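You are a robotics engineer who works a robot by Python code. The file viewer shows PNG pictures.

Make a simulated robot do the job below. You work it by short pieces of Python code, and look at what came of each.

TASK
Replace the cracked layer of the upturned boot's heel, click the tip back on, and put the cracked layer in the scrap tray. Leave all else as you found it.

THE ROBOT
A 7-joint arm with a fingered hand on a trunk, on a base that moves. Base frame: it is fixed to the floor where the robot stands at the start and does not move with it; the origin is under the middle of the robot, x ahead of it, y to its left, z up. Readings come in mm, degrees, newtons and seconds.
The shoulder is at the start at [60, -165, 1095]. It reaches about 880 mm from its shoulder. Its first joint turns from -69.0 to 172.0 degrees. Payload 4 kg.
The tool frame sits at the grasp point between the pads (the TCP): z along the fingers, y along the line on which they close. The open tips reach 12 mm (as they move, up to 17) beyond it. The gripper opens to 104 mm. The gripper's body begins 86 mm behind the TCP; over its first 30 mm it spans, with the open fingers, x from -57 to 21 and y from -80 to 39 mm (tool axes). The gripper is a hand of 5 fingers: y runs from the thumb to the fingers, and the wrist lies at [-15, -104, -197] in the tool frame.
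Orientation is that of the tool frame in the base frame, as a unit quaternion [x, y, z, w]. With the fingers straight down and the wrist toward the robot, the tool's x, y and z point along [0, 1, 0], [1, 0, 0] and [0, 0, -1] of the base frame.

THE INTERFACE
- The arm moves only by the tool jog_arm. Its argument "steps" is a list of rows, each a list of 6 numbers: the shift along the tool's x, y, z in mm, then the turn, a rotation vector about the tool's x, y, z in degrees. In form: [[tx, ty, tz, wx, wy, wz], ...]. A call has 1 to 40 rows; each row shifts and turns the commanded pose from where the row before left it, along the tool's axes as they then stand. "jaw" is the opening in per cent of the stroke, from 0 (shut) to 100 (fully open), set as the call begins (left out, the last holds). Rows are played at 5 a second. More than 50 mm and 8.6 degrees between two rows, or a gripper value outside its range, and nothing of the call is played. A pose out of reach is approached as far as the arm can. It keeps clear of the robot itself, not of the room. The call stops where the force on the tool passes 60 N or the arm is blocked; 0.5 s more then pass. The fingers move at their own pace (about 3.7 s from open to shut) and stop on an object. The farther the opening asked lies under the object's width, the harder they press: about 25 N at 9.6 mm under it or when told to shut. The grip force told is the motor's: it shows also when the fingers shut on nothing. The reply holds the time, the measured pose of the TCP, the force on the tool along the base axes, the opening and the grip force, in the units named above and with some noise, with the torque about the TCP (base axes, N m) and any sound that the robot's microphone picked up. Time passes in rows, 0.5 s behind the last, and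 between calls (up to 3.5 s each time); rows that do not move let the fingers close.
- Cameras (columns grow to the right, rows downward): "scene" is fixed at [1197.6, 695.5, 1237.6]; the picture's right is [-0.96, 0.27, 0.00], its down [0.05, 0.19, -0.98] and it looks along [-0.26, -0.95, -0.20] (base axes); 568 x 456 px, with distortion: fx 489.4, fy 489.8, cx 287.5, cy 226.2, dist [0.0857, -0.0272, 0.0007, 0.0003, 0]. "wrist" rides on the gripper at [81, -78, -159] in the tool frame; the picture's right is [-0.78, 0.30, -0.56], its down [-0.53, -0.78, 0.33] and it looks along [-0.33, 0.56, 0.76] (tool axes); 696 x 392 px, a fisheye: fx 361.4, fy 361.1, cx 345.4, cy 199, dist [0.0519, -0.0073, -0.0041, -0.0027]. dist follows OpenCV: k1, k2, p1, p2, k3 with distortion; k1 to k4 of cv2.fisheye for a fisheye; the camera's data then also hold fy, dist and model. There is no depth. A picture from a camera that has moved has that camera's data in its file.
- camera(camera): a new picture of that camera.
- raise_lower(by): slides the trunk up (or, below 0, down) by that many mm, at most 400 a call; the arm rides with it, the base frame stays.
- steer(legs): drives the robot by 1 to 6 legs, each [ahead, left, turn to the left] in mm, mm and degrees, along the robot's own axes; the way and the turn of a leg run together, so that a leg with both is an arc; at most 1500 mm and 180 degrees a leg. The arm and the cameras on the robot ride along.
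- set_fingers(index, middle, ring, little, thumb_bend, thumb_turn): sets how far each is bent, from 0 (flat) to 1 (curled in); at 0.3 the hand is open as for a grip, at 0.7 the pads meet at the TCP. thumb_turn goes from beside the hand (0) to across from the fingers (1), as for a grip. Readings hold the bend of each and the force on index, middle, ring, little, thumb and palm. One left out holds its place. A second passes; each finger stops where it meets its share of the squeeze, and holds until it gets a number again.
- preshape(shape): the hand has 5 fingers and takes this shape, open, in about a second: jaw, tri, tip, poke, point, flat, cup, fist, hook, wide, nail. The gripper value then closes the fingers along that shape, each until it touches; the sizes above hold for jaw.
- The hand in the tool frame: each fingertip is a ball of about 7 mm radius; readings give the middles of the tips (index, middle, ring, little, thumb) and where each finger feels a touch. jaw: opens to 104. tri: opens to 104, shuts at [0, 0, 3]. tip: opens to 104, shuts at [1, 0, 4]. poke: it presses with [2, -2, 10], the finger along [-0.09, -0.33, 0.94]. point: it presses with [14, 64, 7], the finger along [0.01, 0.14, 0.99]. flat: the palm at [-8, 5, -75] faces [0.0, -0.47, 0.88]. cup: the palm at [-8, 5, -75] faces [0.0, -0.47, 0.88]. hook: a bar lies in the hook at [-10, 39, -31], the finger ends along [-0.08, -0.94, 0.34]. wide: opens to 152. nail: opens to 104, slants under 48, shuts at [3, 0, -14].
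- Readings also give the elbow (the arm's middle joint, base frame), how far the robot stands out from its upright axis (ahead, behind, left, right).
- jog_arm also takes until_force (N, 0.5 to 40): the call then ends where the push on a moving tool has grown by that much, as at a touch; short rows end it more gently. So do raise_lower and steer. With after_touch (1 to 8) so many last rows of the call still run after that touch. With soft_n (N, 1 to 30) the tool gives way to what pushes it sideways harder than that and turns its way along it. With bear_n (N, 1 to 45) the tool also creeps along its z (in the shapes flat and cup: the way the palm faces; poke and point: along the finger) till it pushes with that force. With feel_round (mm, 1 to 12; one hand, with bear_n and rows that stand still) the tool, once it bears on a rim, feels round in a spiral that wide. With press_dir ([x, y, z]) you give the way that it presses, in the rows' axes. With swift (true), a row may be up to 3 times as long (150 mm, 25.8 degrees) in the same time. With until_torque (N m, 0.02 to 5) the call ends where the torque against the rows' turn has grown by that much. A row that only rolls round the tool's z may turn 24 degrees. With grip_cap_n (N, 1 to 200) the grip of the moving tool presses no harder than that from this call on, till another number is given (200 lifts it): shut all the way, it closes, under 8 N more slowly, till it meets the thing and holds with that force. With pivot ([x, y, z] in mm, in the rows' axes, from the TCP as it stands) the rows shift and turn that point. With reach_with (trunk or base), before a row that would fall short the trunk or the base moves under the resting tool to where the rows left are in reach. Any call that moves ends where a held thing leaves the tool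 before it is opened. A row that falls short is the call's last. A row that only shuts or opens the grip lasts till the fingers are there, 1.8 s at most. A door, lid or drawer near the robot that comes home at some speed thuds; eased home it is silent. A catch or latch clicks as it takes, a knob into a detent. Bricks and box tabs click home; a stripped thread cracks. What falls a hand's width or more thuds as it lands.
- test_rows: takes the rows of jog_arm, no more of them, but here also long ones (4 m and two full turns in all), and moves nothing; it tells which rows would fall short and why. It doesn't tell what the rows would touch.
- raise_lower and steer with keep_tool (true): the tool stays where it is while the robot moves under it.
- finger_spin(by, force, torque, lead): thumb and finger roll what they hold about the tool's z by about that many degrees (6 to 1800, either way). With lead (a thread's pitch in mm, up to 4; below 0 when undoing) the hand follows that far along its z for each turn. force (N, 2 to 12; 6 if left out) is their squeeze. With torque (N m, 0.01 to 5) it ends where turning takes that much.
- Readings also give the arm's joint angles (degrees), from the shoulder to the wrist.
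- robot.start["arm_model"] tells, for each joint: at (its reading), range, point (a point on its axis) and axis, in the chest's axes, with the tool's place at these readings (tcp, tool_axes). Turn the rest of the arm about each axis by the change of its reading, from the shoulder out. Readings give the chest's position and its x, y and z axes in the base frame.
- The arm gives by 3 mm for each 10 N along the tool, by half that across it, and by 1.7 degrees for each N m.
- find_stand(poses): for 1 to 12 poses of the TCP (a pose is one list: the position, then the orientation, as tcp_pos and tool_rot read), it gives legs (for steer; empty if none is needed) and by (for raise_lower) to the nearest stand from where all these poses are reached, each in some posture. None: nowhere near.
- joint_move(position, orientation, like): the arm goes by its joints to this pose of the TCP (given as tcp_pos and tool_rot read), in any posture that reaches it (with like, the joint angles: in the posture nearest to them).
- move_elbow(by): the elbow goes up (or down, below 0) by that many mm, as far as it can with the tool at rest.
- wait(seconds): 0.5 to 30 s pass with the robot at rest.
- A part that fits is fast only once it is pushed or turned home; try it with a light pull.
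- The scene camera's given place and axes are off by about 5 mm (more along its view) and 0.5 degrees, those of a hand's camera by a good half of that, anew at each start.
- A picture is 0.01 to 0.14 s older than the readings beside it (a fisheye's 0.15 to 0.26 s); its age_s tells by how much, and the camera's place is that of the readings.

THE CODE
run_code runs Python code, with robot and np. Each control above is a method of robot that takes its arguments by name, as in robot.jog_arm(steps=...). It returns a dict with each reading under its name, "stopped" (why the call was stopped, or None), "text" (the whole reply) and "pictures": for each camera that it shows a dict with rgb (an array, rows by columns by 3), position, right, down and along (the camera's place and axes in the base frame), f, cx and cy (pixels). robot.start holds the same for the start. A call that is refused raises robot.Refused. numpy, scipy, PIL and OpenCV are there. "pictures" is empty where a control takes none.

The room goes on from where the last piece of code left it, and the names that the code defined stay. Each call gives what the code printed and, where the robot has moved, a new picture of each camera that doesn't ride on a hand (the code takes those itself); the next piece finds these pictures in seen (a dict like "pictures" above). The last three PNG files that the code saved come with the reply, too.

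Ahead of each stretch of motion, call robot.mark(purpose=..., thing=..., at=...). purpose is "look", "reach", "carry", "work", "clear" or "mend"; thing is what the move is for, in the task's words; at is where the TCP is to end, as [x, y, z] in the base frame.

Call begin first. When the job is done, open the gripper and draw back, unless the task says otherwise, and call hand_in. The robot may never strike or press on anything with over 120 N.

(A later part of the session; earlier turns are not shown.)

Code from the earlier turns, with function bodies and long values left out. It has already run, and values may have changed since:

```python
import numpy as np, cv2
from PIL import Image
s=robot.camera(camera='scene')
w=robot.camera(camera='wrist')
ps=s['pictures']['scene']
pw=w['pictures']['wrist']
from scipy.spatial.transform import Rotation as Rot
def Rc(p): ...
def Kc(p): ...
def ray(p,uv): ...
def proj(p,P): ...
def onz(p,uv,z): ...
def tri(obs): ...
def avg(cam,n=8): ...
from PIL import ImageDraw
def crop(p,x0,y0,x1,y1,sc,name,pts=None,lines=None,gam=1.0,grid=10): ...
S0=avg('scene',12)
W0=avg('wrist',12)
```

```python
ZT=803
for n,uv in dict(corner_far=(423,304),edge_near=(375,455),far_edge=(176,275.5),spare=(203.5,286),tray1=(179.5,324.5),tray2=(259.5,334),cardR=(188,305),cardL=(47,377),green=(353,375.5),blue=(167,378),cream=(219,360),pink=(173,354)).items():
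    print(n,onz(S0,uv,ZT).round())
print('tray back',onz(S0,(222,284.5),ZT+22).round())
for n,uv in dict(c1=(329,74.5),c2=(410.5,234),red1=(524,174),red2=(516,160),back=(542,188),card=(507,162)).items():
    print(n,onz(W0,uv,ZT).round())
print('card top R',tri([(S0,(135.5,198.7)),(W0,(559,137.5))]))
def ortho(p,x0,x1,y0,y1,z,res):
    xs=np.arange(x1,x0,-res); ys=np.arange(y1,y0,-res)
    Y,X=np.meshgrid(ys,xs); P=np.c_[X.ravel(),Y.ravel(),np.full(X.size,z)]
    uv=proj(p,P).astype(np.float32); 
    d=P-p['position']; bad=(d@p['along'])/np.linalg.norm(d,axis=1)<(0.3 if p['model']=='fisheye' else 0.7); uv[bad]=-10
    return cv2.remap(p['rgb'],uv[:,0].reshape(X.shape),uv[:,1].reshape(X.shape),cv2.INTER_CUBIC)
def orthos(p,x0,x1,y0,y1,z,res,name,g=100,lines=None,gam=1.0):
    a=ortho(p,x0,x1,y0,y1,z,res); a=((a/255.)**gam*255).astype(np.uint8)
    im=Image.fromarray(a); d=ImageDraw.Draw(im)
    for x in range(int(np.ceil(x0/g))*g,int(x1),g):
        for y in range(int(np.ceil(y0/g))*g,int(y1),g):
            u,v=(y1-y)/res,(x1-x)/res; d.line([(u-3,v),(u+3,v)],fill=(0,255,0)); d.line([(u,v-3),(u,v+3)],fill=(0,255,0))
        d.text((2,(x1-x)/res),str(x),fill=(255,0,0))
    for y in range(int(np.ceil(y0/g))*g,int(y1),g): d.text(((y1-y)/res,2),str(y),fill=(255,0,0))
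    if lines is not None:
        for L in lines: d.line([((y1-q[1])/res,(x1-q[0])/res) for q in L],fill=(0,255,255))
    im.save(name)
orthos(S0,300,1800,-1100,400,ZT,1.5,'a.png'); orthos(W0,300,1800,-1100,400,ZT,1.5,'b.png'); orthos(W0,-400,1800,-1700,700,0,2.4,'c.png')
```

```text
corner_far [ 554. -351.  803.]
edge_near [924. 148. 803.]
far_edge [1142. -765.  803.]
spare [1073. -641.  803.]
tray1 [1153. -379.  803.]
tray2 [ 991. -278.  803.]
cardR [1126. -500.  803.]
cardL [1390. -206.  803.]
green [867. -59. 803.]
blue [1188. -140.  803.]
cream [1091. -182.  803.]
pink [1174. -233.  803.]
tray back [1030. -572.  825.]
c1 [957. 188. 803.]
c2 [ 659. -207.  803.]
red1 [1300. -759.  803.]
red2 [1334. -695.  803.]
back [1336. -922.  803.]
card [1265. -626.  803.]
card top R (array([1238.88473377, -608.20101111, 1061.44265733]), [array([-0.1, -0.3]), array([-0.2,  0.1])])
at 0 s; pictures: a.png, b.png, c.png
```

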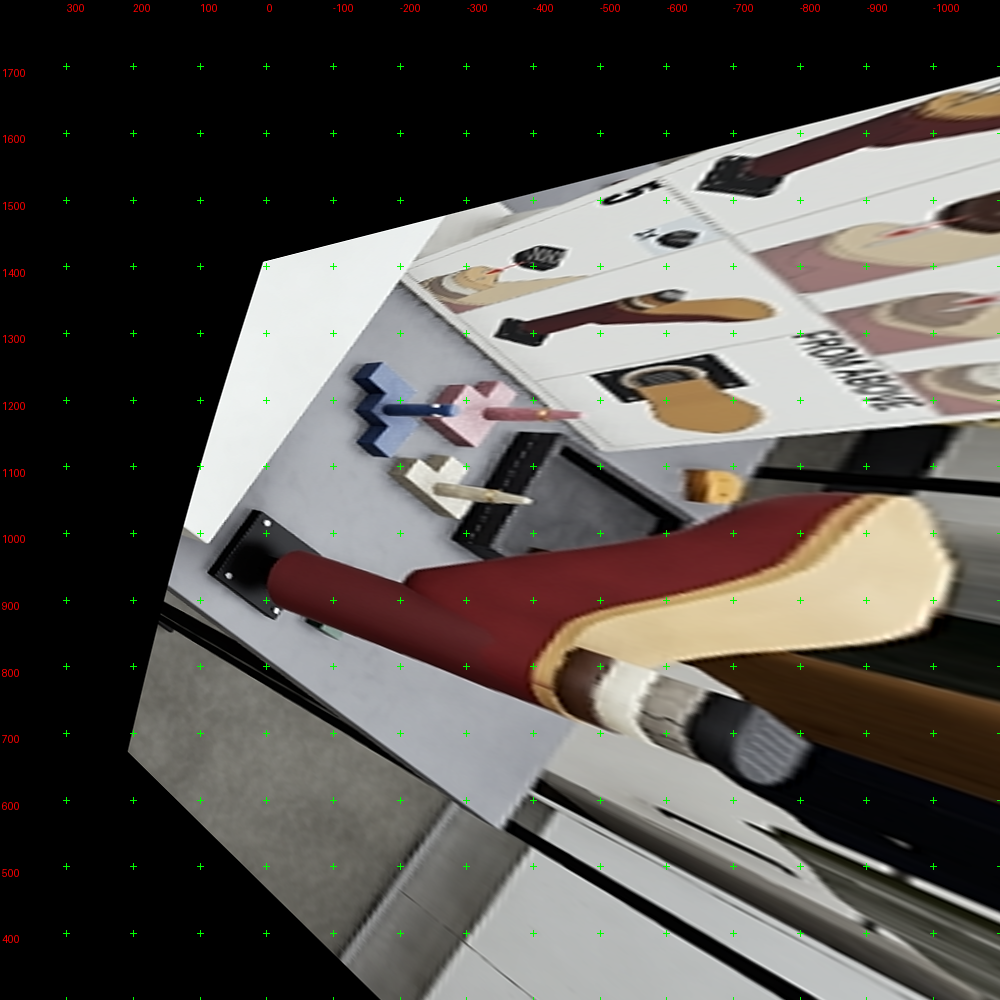

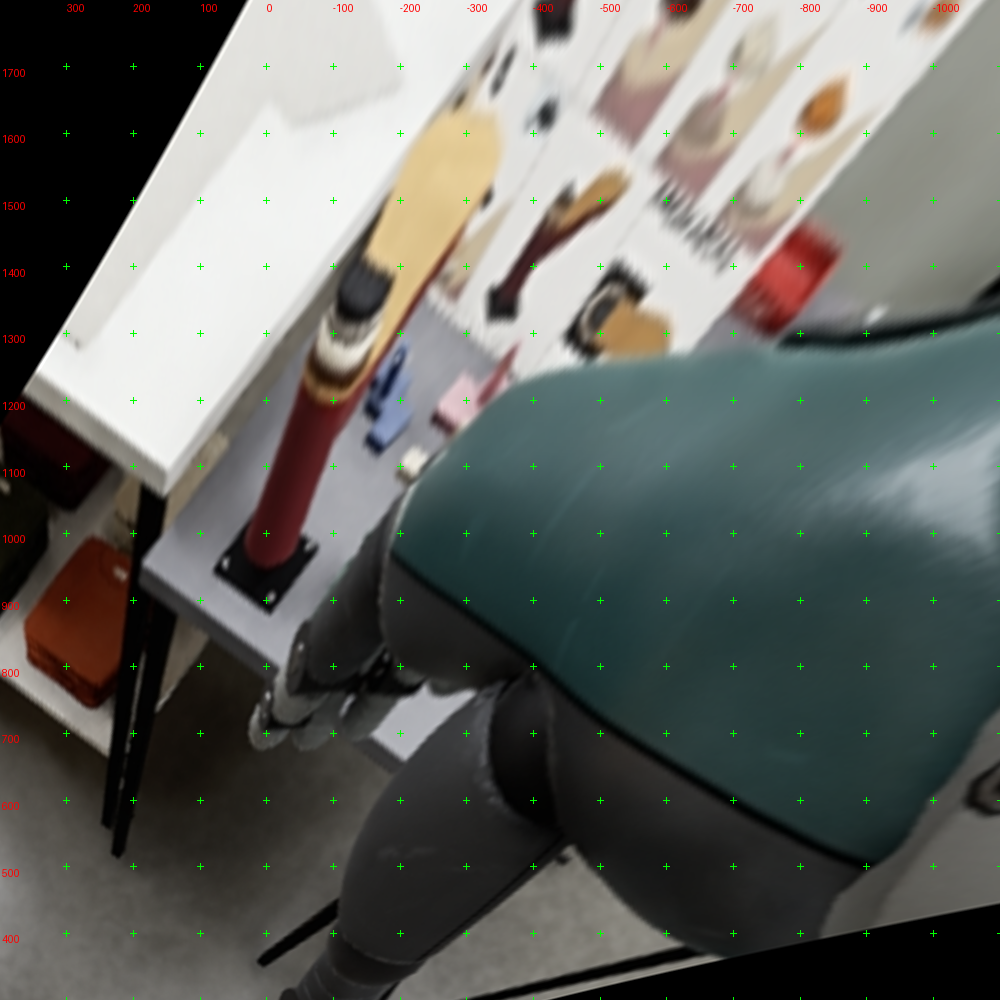

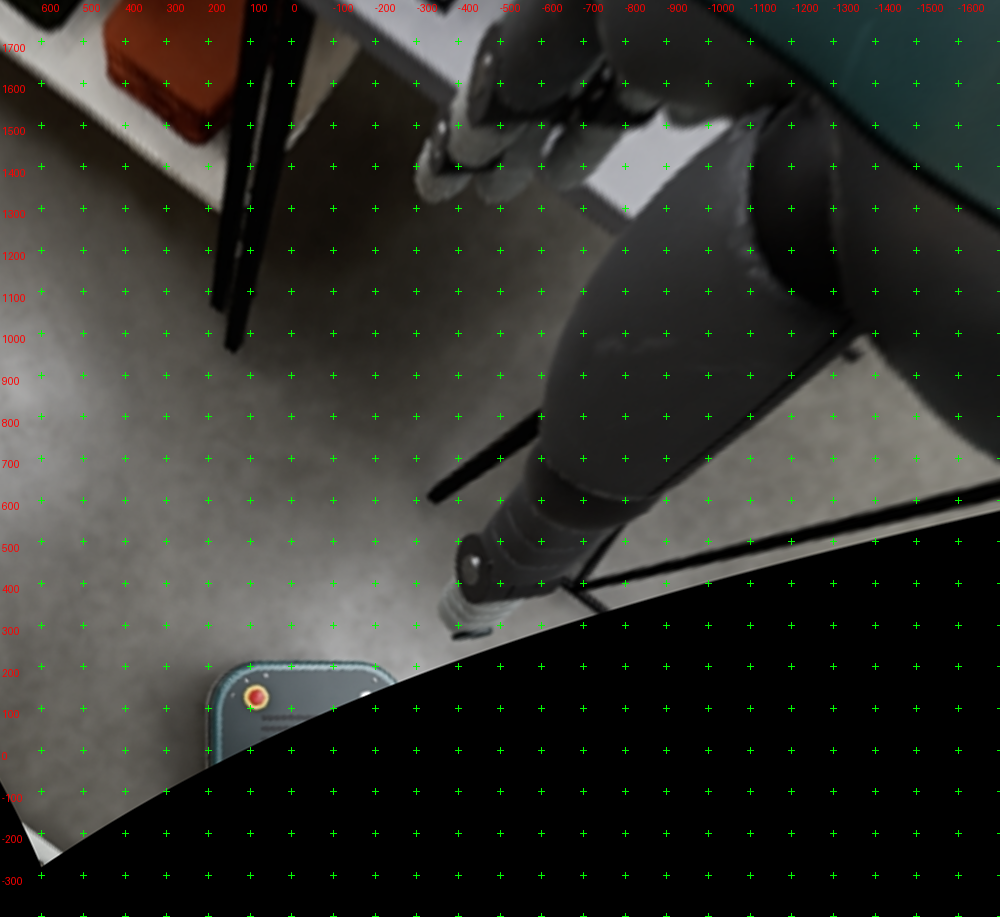

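```python
am=robot.start['arm_model']
q0=np.array(am['at']); PT=np.array(am['point']); AX=np.array(am['axis']); AX/=np.linalg.norm(AX,axis=1)[:,None]; RG=np.array(am['range'])
T0=np.array(am['tcp']); R0=np.array(am['tool_axes']).T
def fk(q):
    R=np.eye(3); t=np.zeros(3); pts=[]
    for i in range(7):
        pts.append(R@PT[i]+t)
        Ri=Rot.from_rotvec(AX[i]*np.radians(q[i]-q0[i])).as_matrix()
        t=R@(PT[i]-Ri@PT[i])+t; R=R@Ri
    return R@T0+t,R@R0,np.array(pts)
def Rdown(h):
    h=np.radians(h); y=np.array([np.cos(h),np.sin(h),0]); z=np.array([0,0,-1.]); return np.c_[np.cross(y,z),y,z]
def quat(R): return Rot.from_matrix(R).as_quat()
for e in (2,10,20,30,40,50):
    q=q0.copy(); q[3]=e; _,_,p=fk(q); print(e,np.linalg.norm(p[5]-p[1]))
U=np.array([.801,-.599,0]);V=np.array([.599,.801,0]);O=np.array([755.5,-81.5,0])
def uv(P): d=np.array([P[0],P[1],0])-O; return np.round([d@U,d@V])
def xy(u,v,z=0): return O+U*u+V*v+[0,0,z]
def pose(P,h): return list(map(float,P))+list(map(float,quat(Rdown(h))))
for name,ps_ in dict(spare0=[pose([1073,-660,812],0)],spare90=[pose([1073,-660,812],90)],sparem90=[pose([1073,-660,812],-90)],heel=[pose([950,10,1025],-37)],all=[pose([1073,-660,812],0),pose([950,10,1025],-37),pose([950,10,1025],-127)]).items():
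    r=robot.find_stand(poses=ps_); print(name,r['text'])
crop(S0,185,270,225,295,32,'a.png',grid=5)
orthos(S0,1020,1130,-700,-560,ZT+11,0.15,'b.png',g=20)
orthos(S0,900,1010,-50,70,1031,0.15,'c.png',g=20)
```

```text
2 660.6189610256863
10 660.9958320252651
20 656.9437700124664
30 647.8966371434801
40 633.9234869114513
50 615.1309942753554
spare0 legs: [[675.0, -75.0, 0.0]]
by: 0.0
spare90 legs: [[750.0, -75.0, 0.0], [0.0, 0.0, -15.0]]
by: -100.0
sparem90 legs: [[675.0, 0.0, 0.0]]
by: 0.0
heel legs: [[300.0, 150.0, 0.0]]
by: 0.0
all legs: [[675.0, -75.0, 0.0]]
by: 0.0
at 0 s; pictures: scene, a.png, b.png, c.png
```

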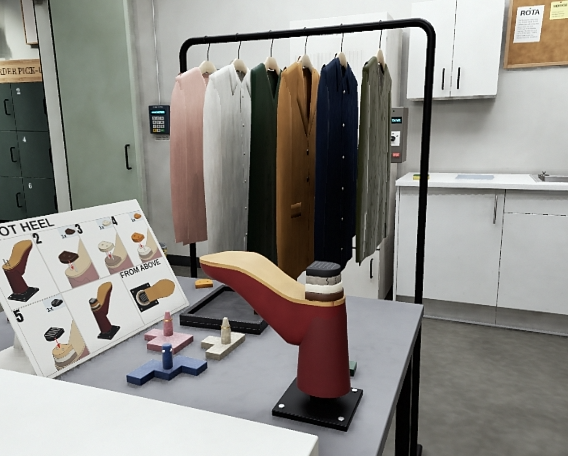

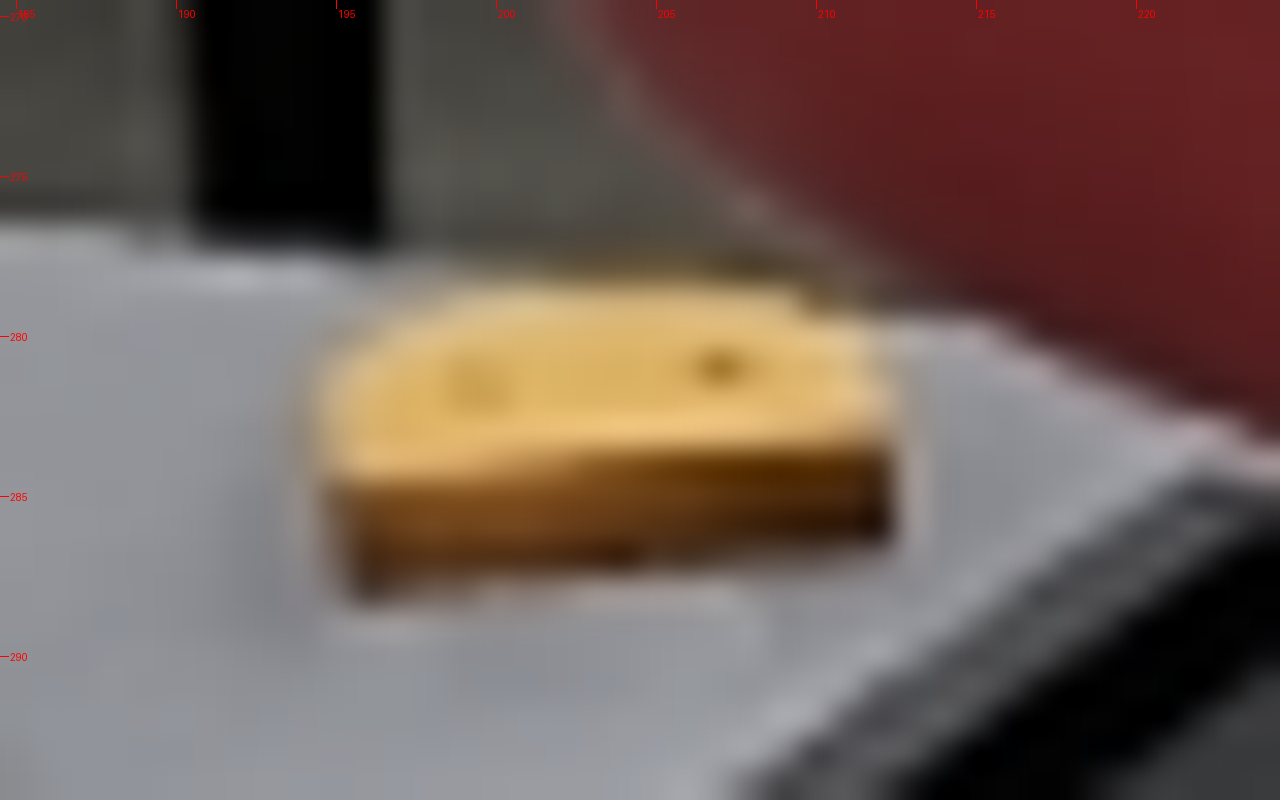

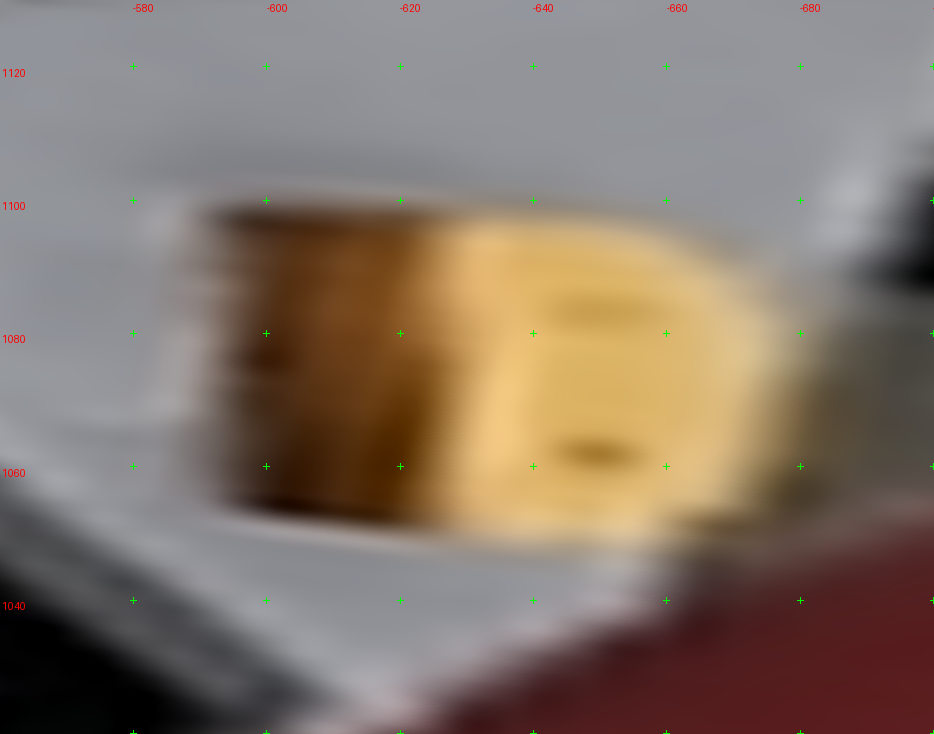

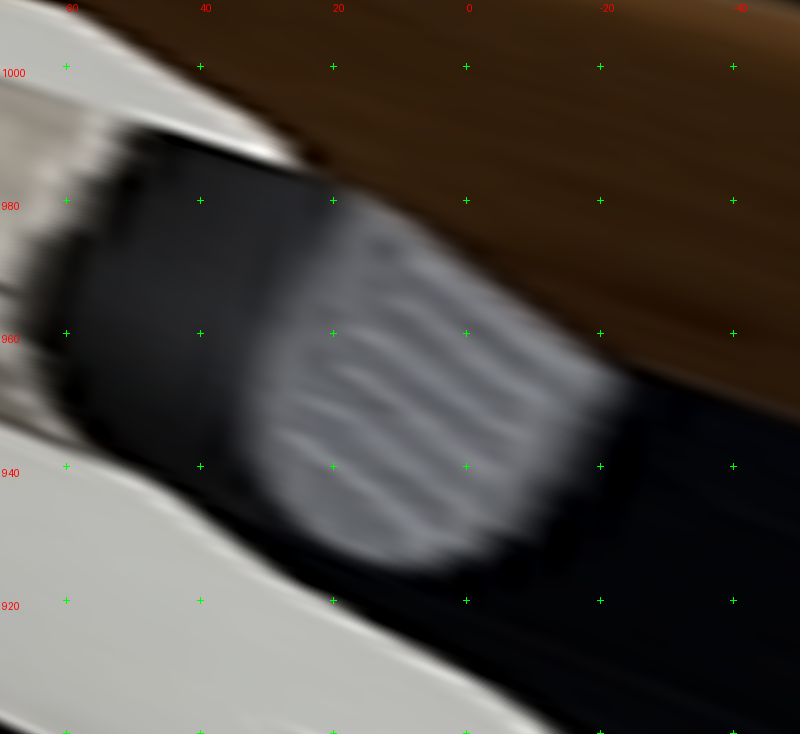

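```python
from scipy.optimize import least_squares
def iks(P,R,base=(520,-30,0),zc=1095,n=25,seed=0):
    Rb=Rot.from_euler('z',base[2],degrees=True).as_matrix()
    Pc=Rb.T@(np.array(P,float)-[base[0],base[1],zc]); Rc_=Rb.T@R
    rng=np.random.default_rng(seed); out=[]
    def f(q):
        t,r,_=fk(q); return np.r_[t-Pc,200*Rot.from_matrix(r@Rc_.T).as_rotvec()]
    for i in range(n):
        s=least_squares(f,rng.uniform(RG[:,0]*.7+RG[:,1]*.3,RG[:,0]*.3+RG[:,1]*.7),bounds=(RG[:,0],RG[:,1]),max_nfev=60)
        if s.cost<0.5:
            m=np.min(np.minimum(s.x-RG[:,0],RG[:,1]-s.x)); out.append((m,s.x,Rb@fk(s.x)[2][3]+[base[0],base[1],zc]))
    out.sort(key=lambda a:-a[0]); return out
for zc in (1095,1200):
  for P,h in (([950,10,1022],-37),([950,10,1022],53),([950,10,1022],143),([950,10,1022],-127),([1073,-648,812],-83),([1073,-648,812],7),([780,-230,812],-37),([780,-230,812],60)):
    o=iks(P,Rdown(h),zc=zc,n=10)
    print(zc,P,h,len(o),[(round(m),q.round().tolist(),e.round().tolist()) for m,q,e in o[:1]])
```

```text
1095 [950, 10, 1022] -37 4 [(8, [119.0, 14.0, -94.0, 113.0, 89.0, -107.0, 131.0], [873.0, -257.0, 1254.0])]
1095 [950, 10, 1022] 53 8 [(23, [89.0, 36.0, -65.0, 121.0, 82.0, -80.0, 32.0], [866.0, -378.0, 1101.0])]
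1095 [950, 10, 1022] 143 4 [(21, [97.0, 24.0, -78.0, 88.0, -48.0, 94.0, 108.0], [895.0, -314.0, 1137.0])]
1095 [950, 10, 1022] -127 2 [(0, [122.0, 2.0, -111.0, 80.0, -44.0, 115.0, 17.0], [872.0, -187.0, 1269.0])]
1095 [1073, -648, 812] -83 8 [(37, [59.0, 14.0, 54.0, 60.0, -57.0, -72.0, 26.0], [864.0, -292.0, 936.0])]
1095 [1073, -648, 812] 7 6 [(42, [44.0, 60.0, -14.0, 44.0, 76.0, -69.0, -43.0], [712.0, -488.0, 985.0])]
1095 [780, -230, 812] -37 0 []
1095 [780, -230, 812] 60 0 []
1200 [950, 10, 1022] -37 3 [(19, [114.0, 10.0, -108.0, 117.0, 82.0, -96.0, 140.0], [889.0, -237.0, 1333.0])]
1200 [950, 10, 1022] 53 6 [(19, [70.0, 36.0, -64.0, 125.0, 65.0, -79.0, 30.0], [850.0, -379.0, 1108.0])]
1200 [950, 10, 1022] 143 8 [(39, [102.0, 25.0, -103.0, 92.0, -42.0, 76.0, 95.0], [890.0, -320.0, 1261.0])]
1200 [950, 10, 1022] -127 1 [(3, [104.0, 4.0, -105.0, 84.0, -59.0, 112.0, 25.0], [910.0, -199.0, 1278.0])]
1200 [1073, -648, 812] -83 9 [(48, [62.0, 59.0, -79.0, 50.0, 48.0, -65.0, 89.0], [750.0, -476.0, 1114.0])]
1200 [1073, -648, 812] 7 6 [(27, [43.0, 48.0, 8.0, 29.0, 57.0, -64.0, -59.0], [748.0, -448.0, 1048.0])]
1200 [780, -230, 812] -37 0 []
1200 [780, -230, 812] 60 9 [(8, [-41.0, 102.0, -14.0, 136.0, -152.0, 11.0, -155.0], [637.0, -528.0, 1237.0])]
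at 0 s; pictures: none, as the robot has not moved
```

```python
robot.mark(purpose='reach',thing='heel tip',at=[729,191,1301])
r=robot.steer(legs=[[497,-21,0]]); print(r['text'])
W1=avg('wrist',6)
crop(W1,0,0,696,392,2,'w.png',grid=50)
```

```text
time_s: 3.5
tcp_pos: [724.4, 188.3, 1301.2]
tool_rot: [0.709, 0.706, 0.0, 0.0]
wrist_force: [-0.1, 0.9, 0.4]
ft_torque: [-0.01, -0.01, 0.0]
width: 103.8
gripper_force: 0.2
shape: jaw
bend: [0.3, 0.3, 0.3, 0.3, 0.3, 0.97]
finger forces: [0.0, 0.0, 0.1, 0.0, 0.0, 0.1]
fingertips: [[5.7, 57.9, 3.3], [-11.1, 59.0, 3.7], [-28.2, 58.7, 0.1], [-43.0, 57.0, -18.6], [-0.2, -59.0, 1.5]]
joint angles: [150.6, -9.6, -64.1, 75.8, 109.3, -115.2, 95.1]
elbow: [708.3, -115.0, 1389.6]
trunk travel left (down, up): [-590.0, 320.0]
robot x, y, heading: [496.6, -24.2, -0.4]
stands out: [305.0, 240.0, 240.0, 240.0]
chest position: [496.3, -23.1, 1094.4]
chest axes: [[1.0, -0.0035, -0.0004], [0.0035, 1.0, 0.0], [0.0004, 0.0, 1.0]]
at 3 s; pictures: scene, w.png
```

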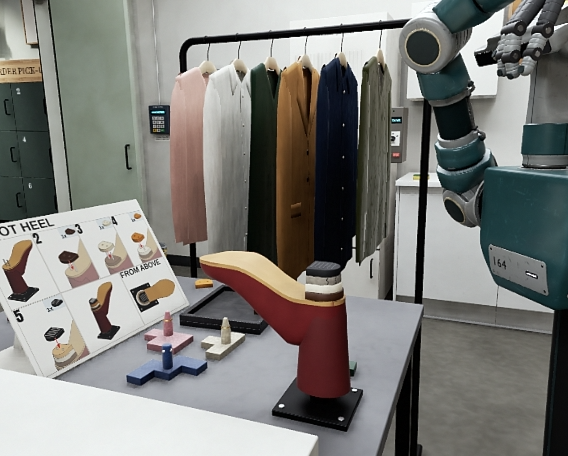

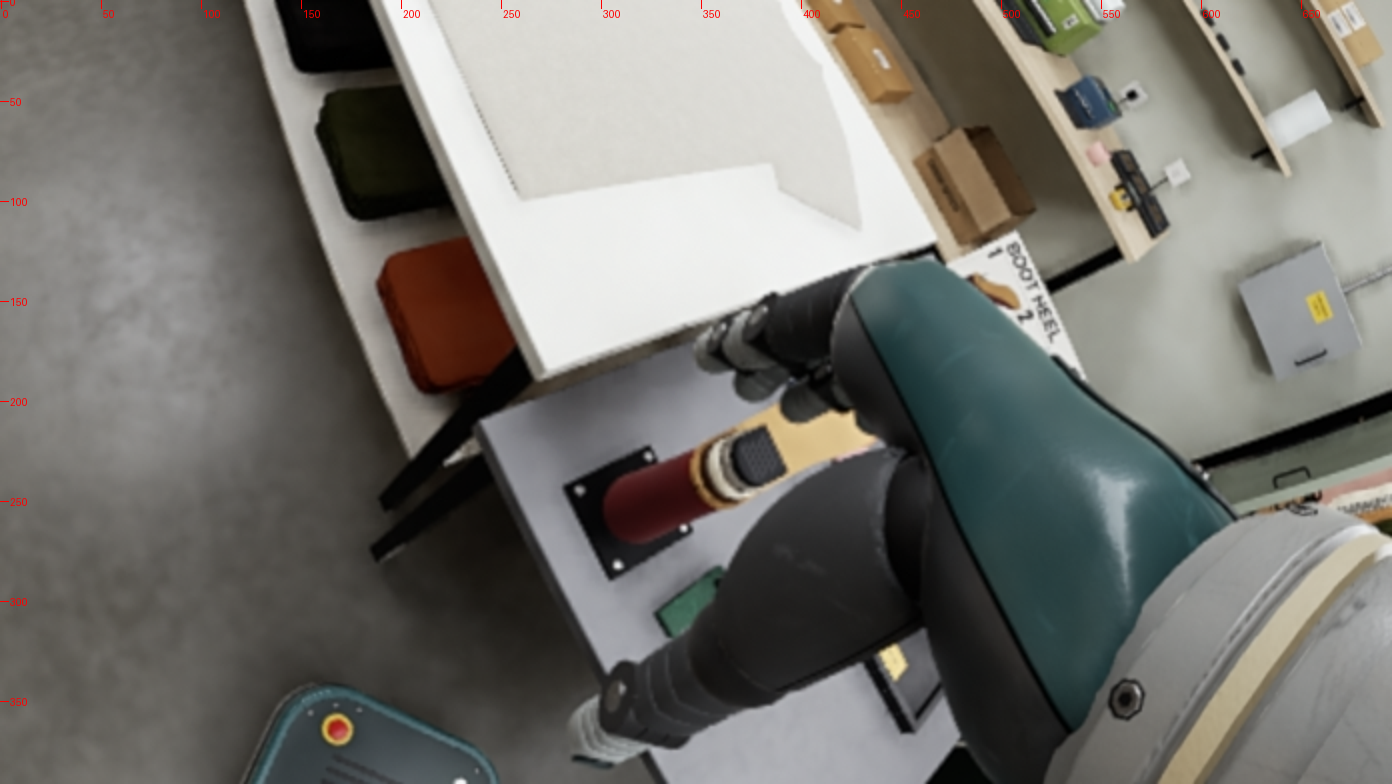

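```python
crop(W1,275,195,415,300,10,'a.png')
crop(W1,400,300,500,392,12,'b.png',gam=0.7)
for i in range(4):
    p=robot.camera(camera='wrist')['pictures']['wrist']; print(p['position'],p['along'], p['rgb'][200,200])
```

```text
[ 647.2  270.7 1460.2] [ 0.5536 -0.3366 -0.7617] [152 146 139]
[ 647.2  270.7 1460.2] [ 0.5536 -0.3366 -0.7617] [146 140 133]
[ 647.2  270.7 1460.2] [ 0.5536 -0.3366 -0.7617] [135 130 123]
[ 647.2  270.7 1460.2] [ 0.5536 -0.3366 -0.7617] [146 140 134]
at 3 s; pictures: a.png, b.png
```

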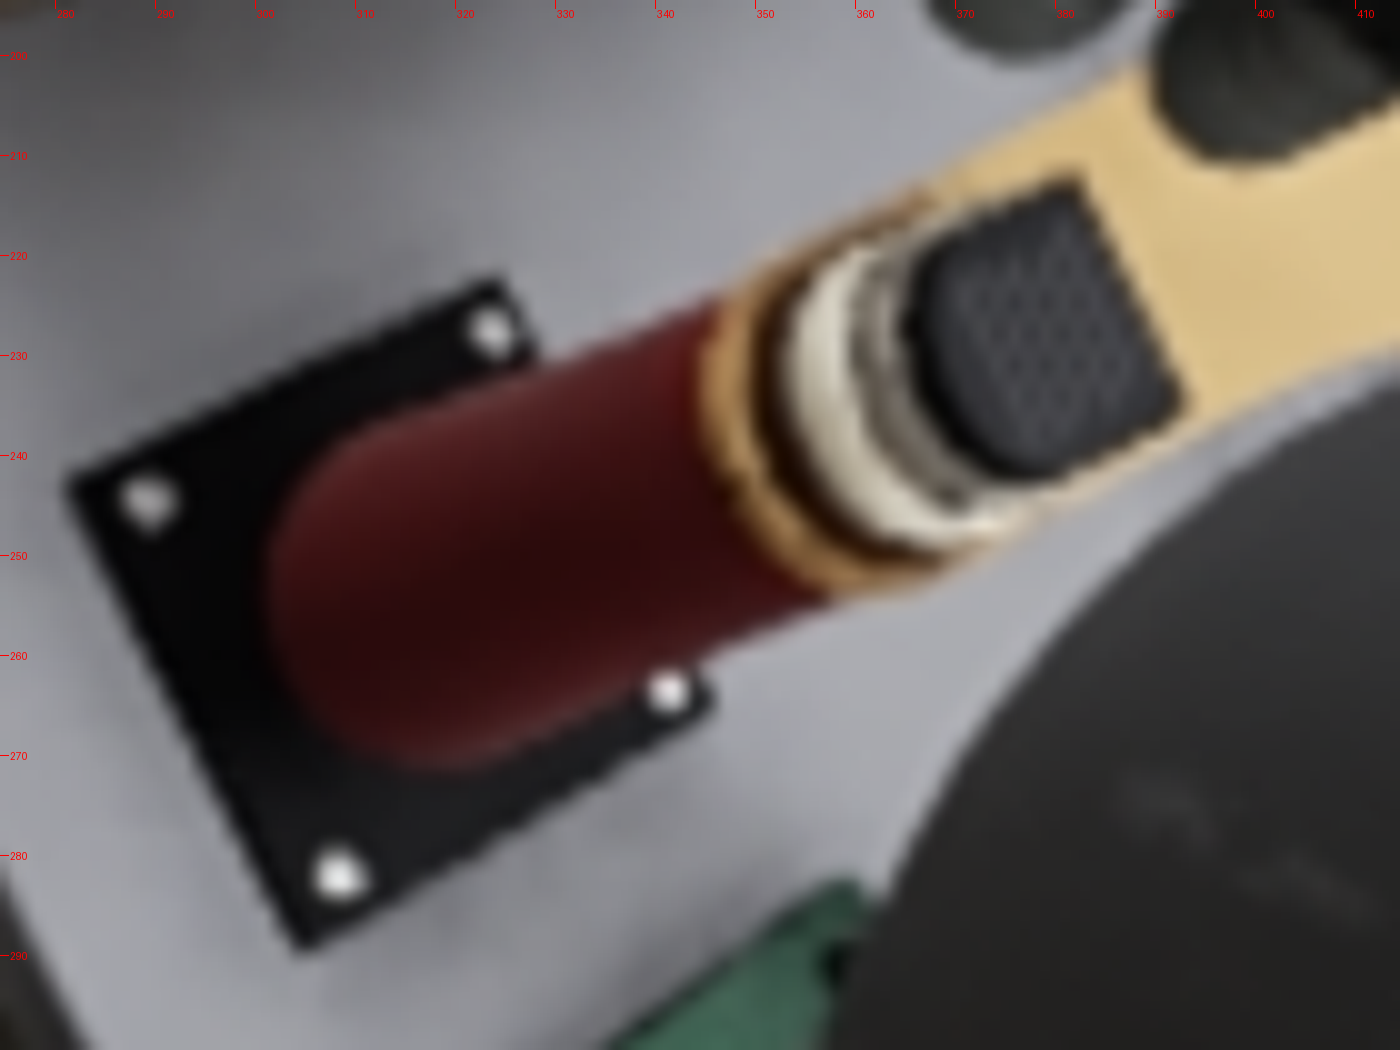

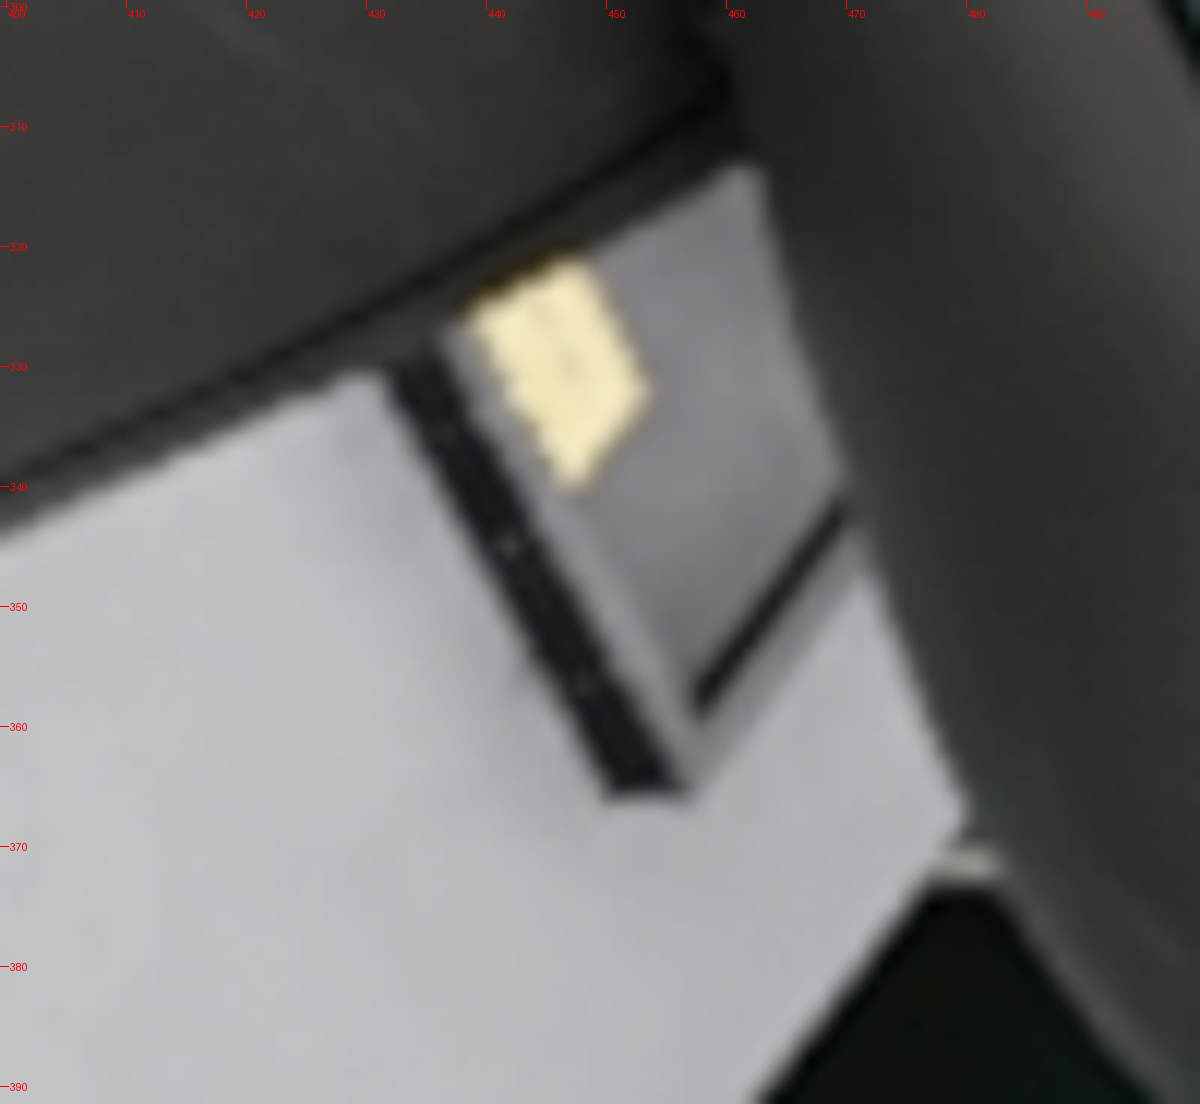

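```python
a,e=tri([(S0,(305.6,268.2)),(W0,(433,63.5)),(W1,(382.3,211.5))]);print(a,e)
b,e=tri([(S0,(314.6,260.4)),(W0,(440.5,76.5)),(W1,(393.3,235.2))]);print(b,e, np.linalg.norm(a-b), np.degrees(np.arctan2(*(a-b)[1::-1])))
b1,e=tri([(S0,(340.6,418.1)),(W0,(363,101)),(W1,(289.4,244.6))]);print(b1,e)
b2,e=tri([(S0,(353.8,389.3)),(W0,(376.4,126.5)),(W1,(308.3,282.1))]);print(b2,e)
b3,e=tri([(S0,(280.9,405.1)),(W1,(323.7,227.5))]);print(b3,e)
b4,e=tri([(W0,(397,121.5)),(W1,(341.3,263.6))]);print(b4,e)
print(np.degrees(np.arctan2(*(b1-b2)[1::-1])),np.degrees(np.arctan2(*(b3-b1)[1::-1])))
print('tray',onz(W1,(450,366),ZT),onz(W1,(431,330),ZT),'label',onz(W1,(453,332),ZT+20),onz(W1,(447,340),ZT+20))
print('green',onz(W1,(327.5,307),ZT),onz(W1,(335,318),ZT),onz(W1,(359,282.5),ZT+10))
orthos(W1,900,1010,-50,70,1031,0.15,'a.png',g=20)
orthos(W1,500,1300,-700,250,ZT,1,'b.png',g=100)
from scipy.spatial.transform import Slerp
def cur(r): return np.array(r['tcp_pos'],float),Rot.from_quat(r['tool_rot']).as_matrix()
def rows_from(poses,P,R):
    rows=[]
    for Pn,Rn in poses:
        rows.append([float(v) for v in np.r_[R.T@(Pn-P),Rot.from_matrix(R.T@Rn).as_rotvec(degrees=True)]]); P,R=Pn,Rn
    return rows
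from scipy.interpolate import PchipInterpolator
def path(wps,step=35,ang=7.5):
    # wps: rows of x,y,z,heading -> smooth list of poses
    w=np.array(wps,float); d=np.maximum(np.linalg.norm(np.diff(w[:,:3],axis=0),axis=1)/step,np.abs(np.diff(w[:,3]))/ang)
    t=np.r_[0,np.cumsum(d)]; f=PchipInterpolator(t,w); s=f(np.linspace(0,t[-1],600))
    dd=np.maximum(np.linalg.norm(np.diff(s[:,:3],axis=0),axis=1)/step,np.abs(np.diff(s[:,3]))/ang); c=np.r_[0,np.cumsum(dd)]
    n=max(1,int(np.ceil(c[-1]-1e-6))); o=np.array([np.interp(np.linspace(0,c[-1],n+1)[1:],c,s[:,k]) for k in range(4)]).T
    return [(q[:3],Rdown(q[3])) for q in o]
CP,CR=cur(r)
pp=path([[*CP,0],[950,12,1090,143]])
rows=rows_from(pp,CP,CR); print(len(rows)); print(robot.test_rows(steps=rows)['text'])
```

```text
[ 980.37878374   10.41435088 1030.64684832] [array([-0.5, -0.8]), array([-0.3,  0.1]), array([-0.3,  0.2])]
[ 953.87777485  -22.11288397 1031.64253585] [array([ 0.2, -0.3]), array([0.1, 0.5]), array([-0.3, -0.8])] 41.968033934242136 50.82916227175945
[943.01352732  66.9546287  812.66089332] [array([-1.2, -1.6]), array([-0.4,  0.3]), array([-0.8, -0.1])]
[891.99699319  -0.92690472 813.42088518] [array([-0.6, -0.9]), array([0. , 0.4]), array([-0.9, -0.3])]
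[1020.1334671     9.87096973  811.3037827 ] [array([-0.8, -0.8]), array([-0.7,  0.3])]
[964.7312322  -56.87571558 817.86294141] [array([0.3, 0.1]), array([-0.4, -0.2])]
53.073216765839454 -36.50859507836486
tray [ 867.27162032 -472.17417514  803.        ] [ 935.00380362 -373.65537566  803.        ] label [ 950.27516726 -435.94414942  823.        ] [ 921.94169171 -418.75476755  823.        ]
green [867.77183791 -68.51015625 803.        ] [853.56698785 -93.90050246 803.        ] [ 949.10405015 -117.76773162  813.        ]
20
every row is in reach
fingertips at the last pose, as now bent (base frame): [[901.0, 42.0, 1086.0], [911.0, 57.0, 1085.0], [921.0, 70.0, 1089.0], [931.0, 81.0, 1108.0], [998.0, -23.0, 1087.0]]
at 3 s; pictures: scene, a.png, b.png
```

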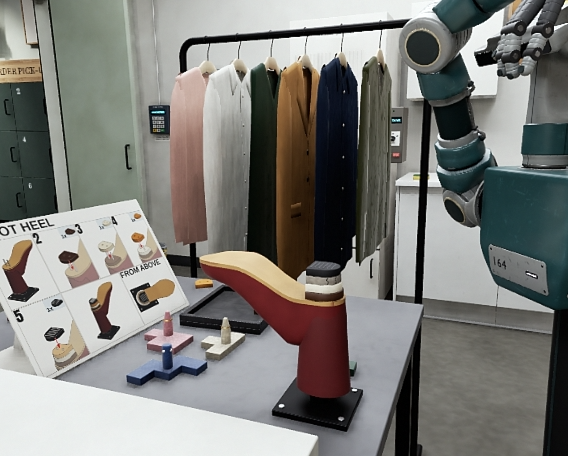

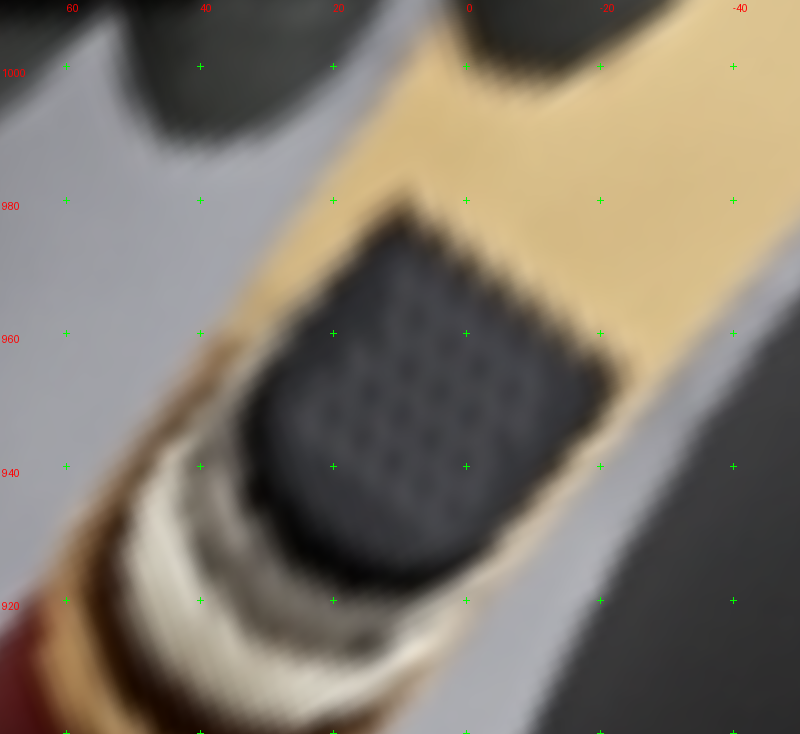

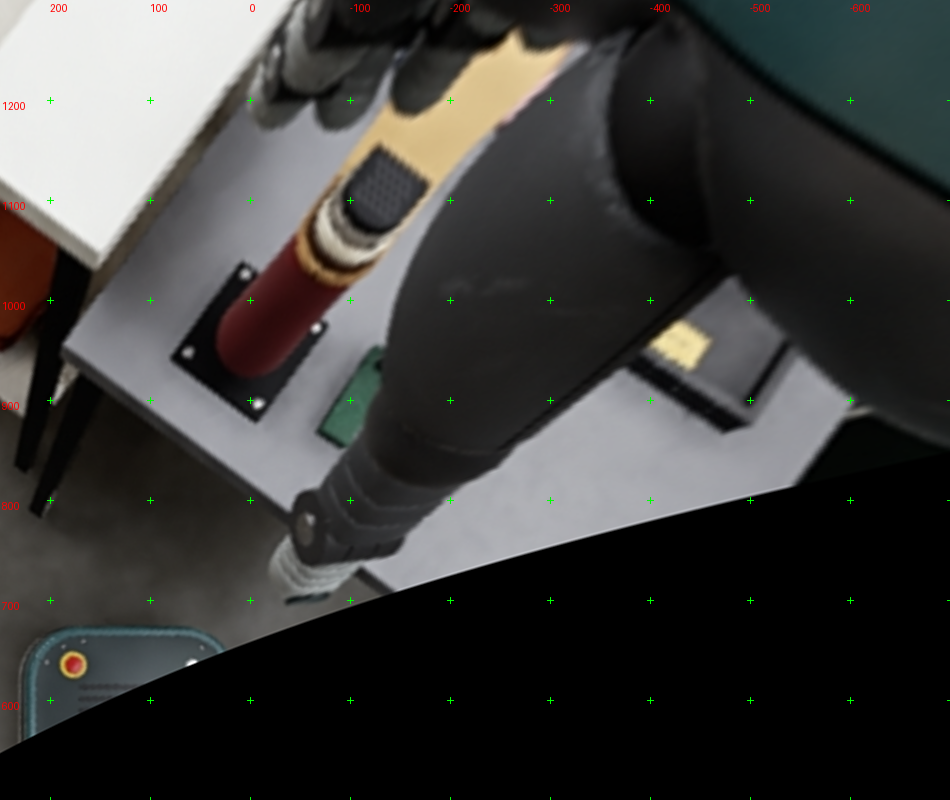

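```python
LOG=[]
def hd(R): return np.degrees(np.arctan2(R[1,1],R[0,1]))
def show(r,full=False):
    LOG.append(r)
    if full: print(r['text']); return
    P,R=cur(r)
    skip=('time_s','tcp_pos','tool_rot','wrist_force','ft_torque','width','gripper_force','shape','bend','finger forces','fingertips','joint angles','elbow','trunk travel','robot x','stands out','chest')
    print('t',r['time_s'],'P',P,'h %.1f'%hd(R),'z',R[:,2].round(3),'F',r['wrist_force'],'T',r['ft_torque'],'w',r['width'],'g',r['gripper_force'],'ff',r['finger forces'],'q',r['joint angles'],'stop',r['stopped'])
    for l in r['text'].split('\n'):
        if not l.startswith(skip): print('   >>',l)
robot.mark(purpose='reach',thing='heel tip',at=[951,9,1070])
r=robot.preshape(shape='tri'); show(r,True)
CP,CR=cur(r)
pp=path([[*CP,hd(CR)],[915,35,1150,90],[951,9,1070,142]])
rows=rows_from(pp,CP,CR); print(len(rows)); t=robot.test_rows(steps=rows)['text']; print(t)
assert t.startswith('every row')
r=robot.jog_arm(steps=rows[:13],jaw=66); show(r); W2=avg('wrist',6); R2=r
if not r['stopped']:
    r=robot.jog_arm(steps=rows[13:]); show(r,True); W3=avg('wrist',6); R3=r
    crop(W3,0,0,696,392,2,'w3.png',grid=50)
crop(W2,0,0,696,392,2,'w2.png',grid=50)
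```

```text
time_s: 4.4
tcp_pos: [727.5, 188.3, 1301.1]
tool_rot: [0.709, 0.706, 0.0, -0.001]
wrist_force: [-0.1, -0.1, 0.9]
ft_torque: [0.02, -0.04, 0.0]
width: 102.3
gripper_force: 0.2
shape: tri
bend: [0.31, 0.3, 0.93, 0.91, 0.3, 0.97]
finger forces: [0.1, 0.0, 0.0, 0.0, 0.1, 0.0]
fingertips: [[7.6, 58.1, 2.3], [-9.2, 59.5, 3.7], [-25.0, -6.7, -52.3], [-36.3, -9.9, -55.0], [-0.2, -59.0, 1.5]]
joint angles: [150.5, -9.6, -64.2, 75.7, 109.3, -115.2, 95.0]
elbow: [710.3, -113.3, 1386.5]
trunk travel left (down, up): [-590.0, 320.0]
robot x, y, heading: [496.9, -24.1, -0.4]
stands out: [307.0, 240.0, 240.0, 240.0]
chest position: [496.9, -23.0, 1095.8]
chest axes: [[1.0, -0.0036, -0.0012], [0.0036, 1.0, 0.0001], [0.0012, -0.0001, 1.0]]
19
every row is in reach
fingertips at the last pose, as now bent (base frame): [[899.0, 38.0, 1067.0], [908.0, 53.0, 1066.0], [971.0, 24.0, 1122.0], [979.0, 32.0, 1125.0], [996.0, -27.0, 1068.0]]
t 8.1 P [ 919.6   30.8 1139.8] h 97.2 z [-0.     0.006 -1.   ] F [-0.1, 0.2, 0.1] T [-0.01, -0.01, 0.02] w 67.7 g 0.1 ff [0.0, 0.0, 0.0, 0.0, 0.0, 0.1] q [99.4, 26.0, -59.4, 95.7, 116.6, -87.9, -17.7] stop None
   >> joints allow a turn about the tool's z of: [220.0, -80.0]
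time_s: 9.7
tcp_pos: [947.8, 9.2, 1068.5]
tool_rot: [-0.44, 0.898, 0.003, -0.001]
wrist_force: [-0.3, -0.6, 0.1]
ft_torque: [0.02, -0.02, -0.01]
width: 67.7
gripper_force: 0.0
shape: tri
bend: [0.44, 0.44, 0.95, 0.96, 0.45, 0.99]
finger forces: [0.1, 0.0, 0.0, 0.0, 0.0, 0.0]
fingertips: [[9.1, 41.7, 4.7], [-7.5, 41.7, 4.6], [-24.4, -5.9, -54.7], [-37.8, -8.2, -61.5], [-0.4, -42.3, 2.7]]
joint angles: [92.8, 18.6, -63.3, 79.8, 126.2, -106.6, -66.2]
elbow: [879.8, -282.9, 1118.0]
joints allow a turn about the tool's z of: [270.0, -80.0]
trunk travel left (down, up): [-590.0, 320.0]
robot x, y, heading: [496.9, -24.1, -0.4]
stands out: [605.0, 240.0, 240.0, 337.0]
chest position: [498.7, -23.7, 1094.6]
chest axes: [[1.0, -0.0036, -0.0031], [0.0036, 1.0, 0.0014], [0.0031, -0.0015, 1.0]]
at 10 s; pictures: scene, w3.png, w2.png
```

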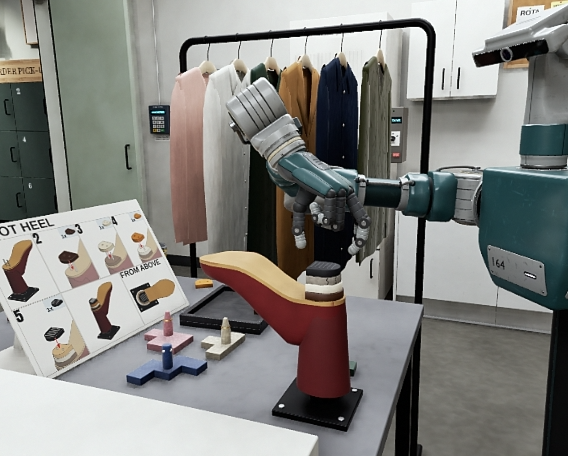

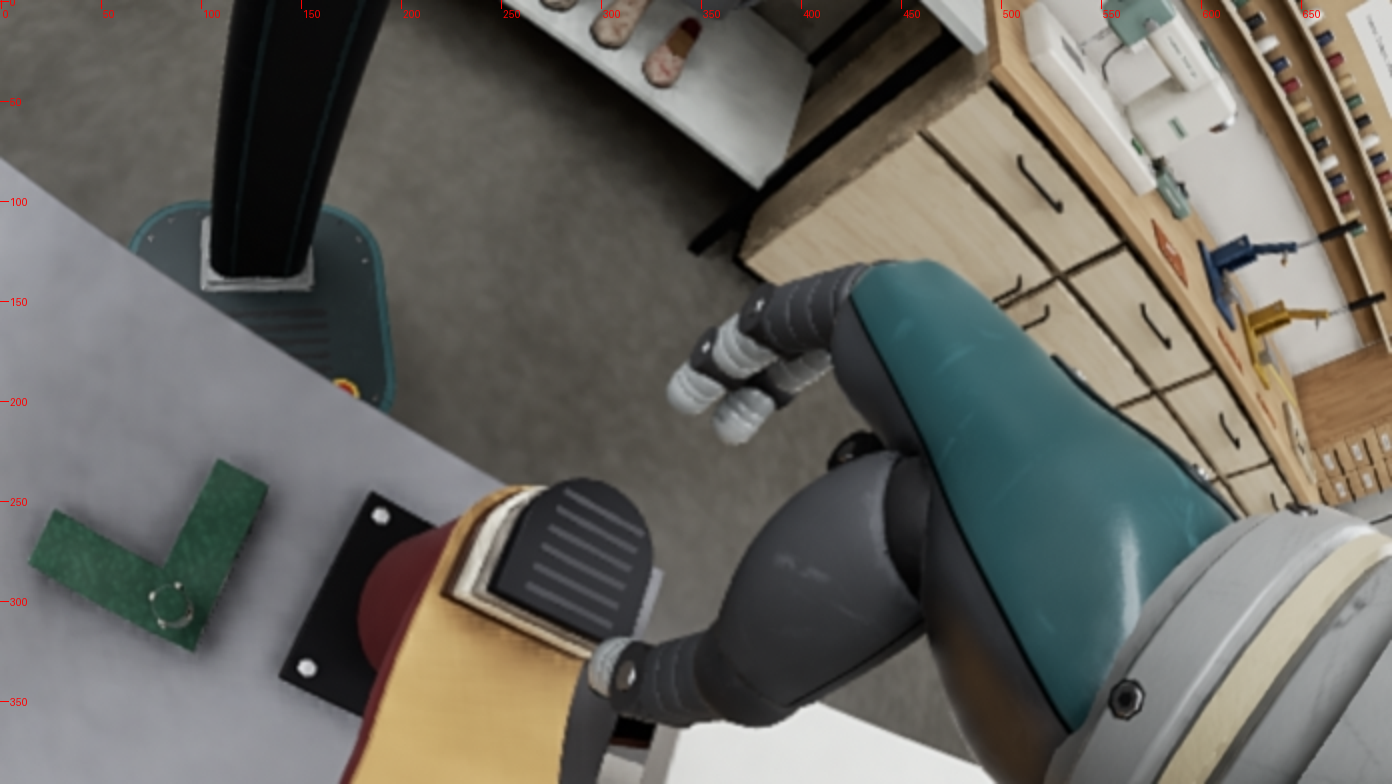

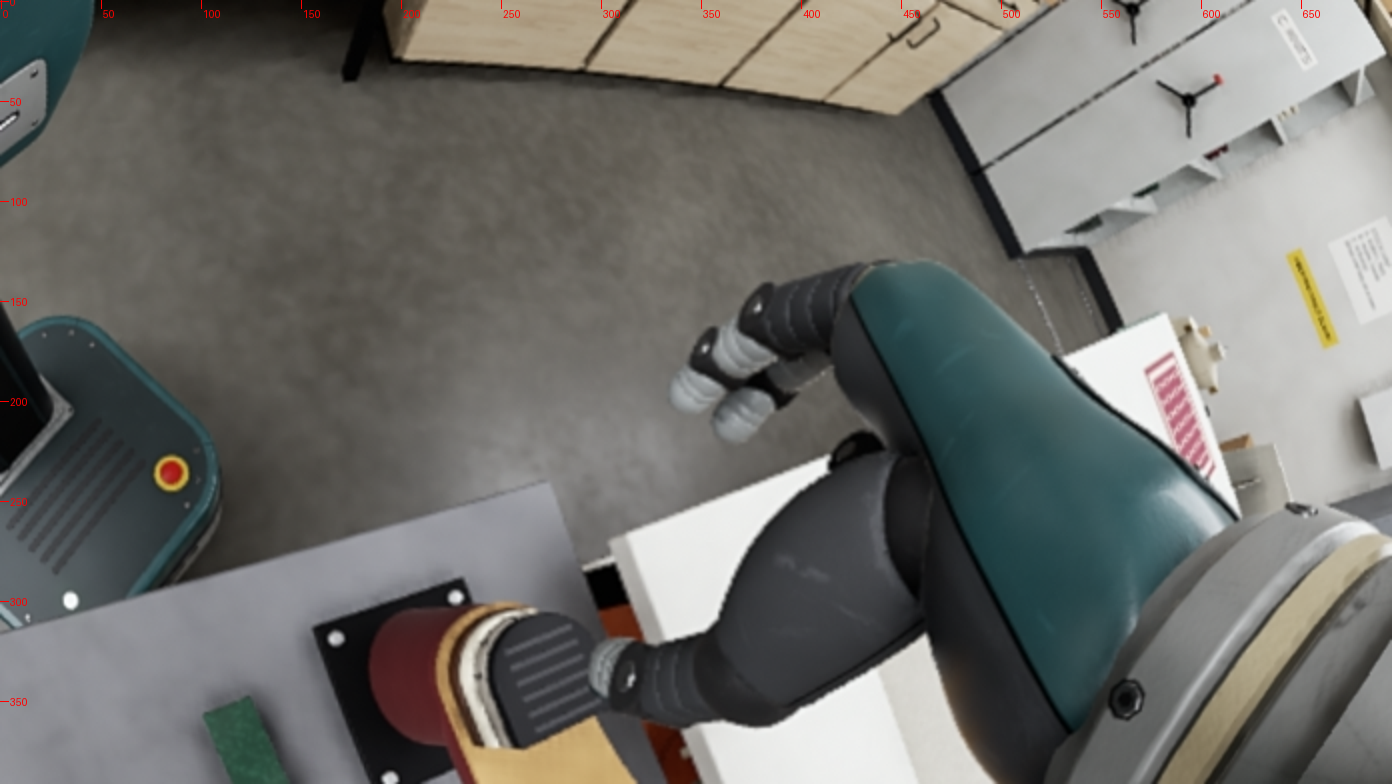

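```python
S3=avg('scene',10)
crop(W3,210,170,400,360,7,'a.png',gam=0.7)
crop(W2,150,280,320,392,8,'b.png',gam=0.7)
P,R=cur(R3)
tips=np.array(R3['fingertips'])@R.T+P
crop(S3,275,205,385,315,12,'c.png',pts=proj(S3,tips),gam=0.7)
print(proj(W3,tips)); print(W3['position'], R.T@(W3['position']-P), (Rc(W3)@R).round(4))
for W_,r_ in ((W0,robot.start),(W2,R2)):
    P_,R_=cur(r_); print(R_.T@(W_['position']-P_), (Rc(W_)@R_).round(4))
```

```text
[[342.34699249 198.20815669]
 [363.55681425 212.63474457]
 [442.67480668 277.07301764]
 [472.05325654 291.36090949]
 [308.76419539 338.90221632]]
[ 961.1 -102.2 1228.2] [  79.74710154  -77.77349817 -160.25798819] [[-0.7762  0.2951 -0.5572]
 [-0.5339 -0.7778  0.3318]
 [-0.3355  0.5549  0.7613]]
[  80.07670026  -79.27291853 -157.57670026] [[-0.7762  0.2964 -0.5566]
 [-0.5364 -0.7745  0.3353]
 [-0.3317  0.5588  0.7601]]
[  81.03641846  -78.9943749  -157.60649612] [[-0.7766  0.2965 -0.5557]
 [-0.5347 -0.7768  0.3326]
 [-0.3332  0.5555  0.7619]]
at 10 s; pictures: a.png, b.png, c.png
```

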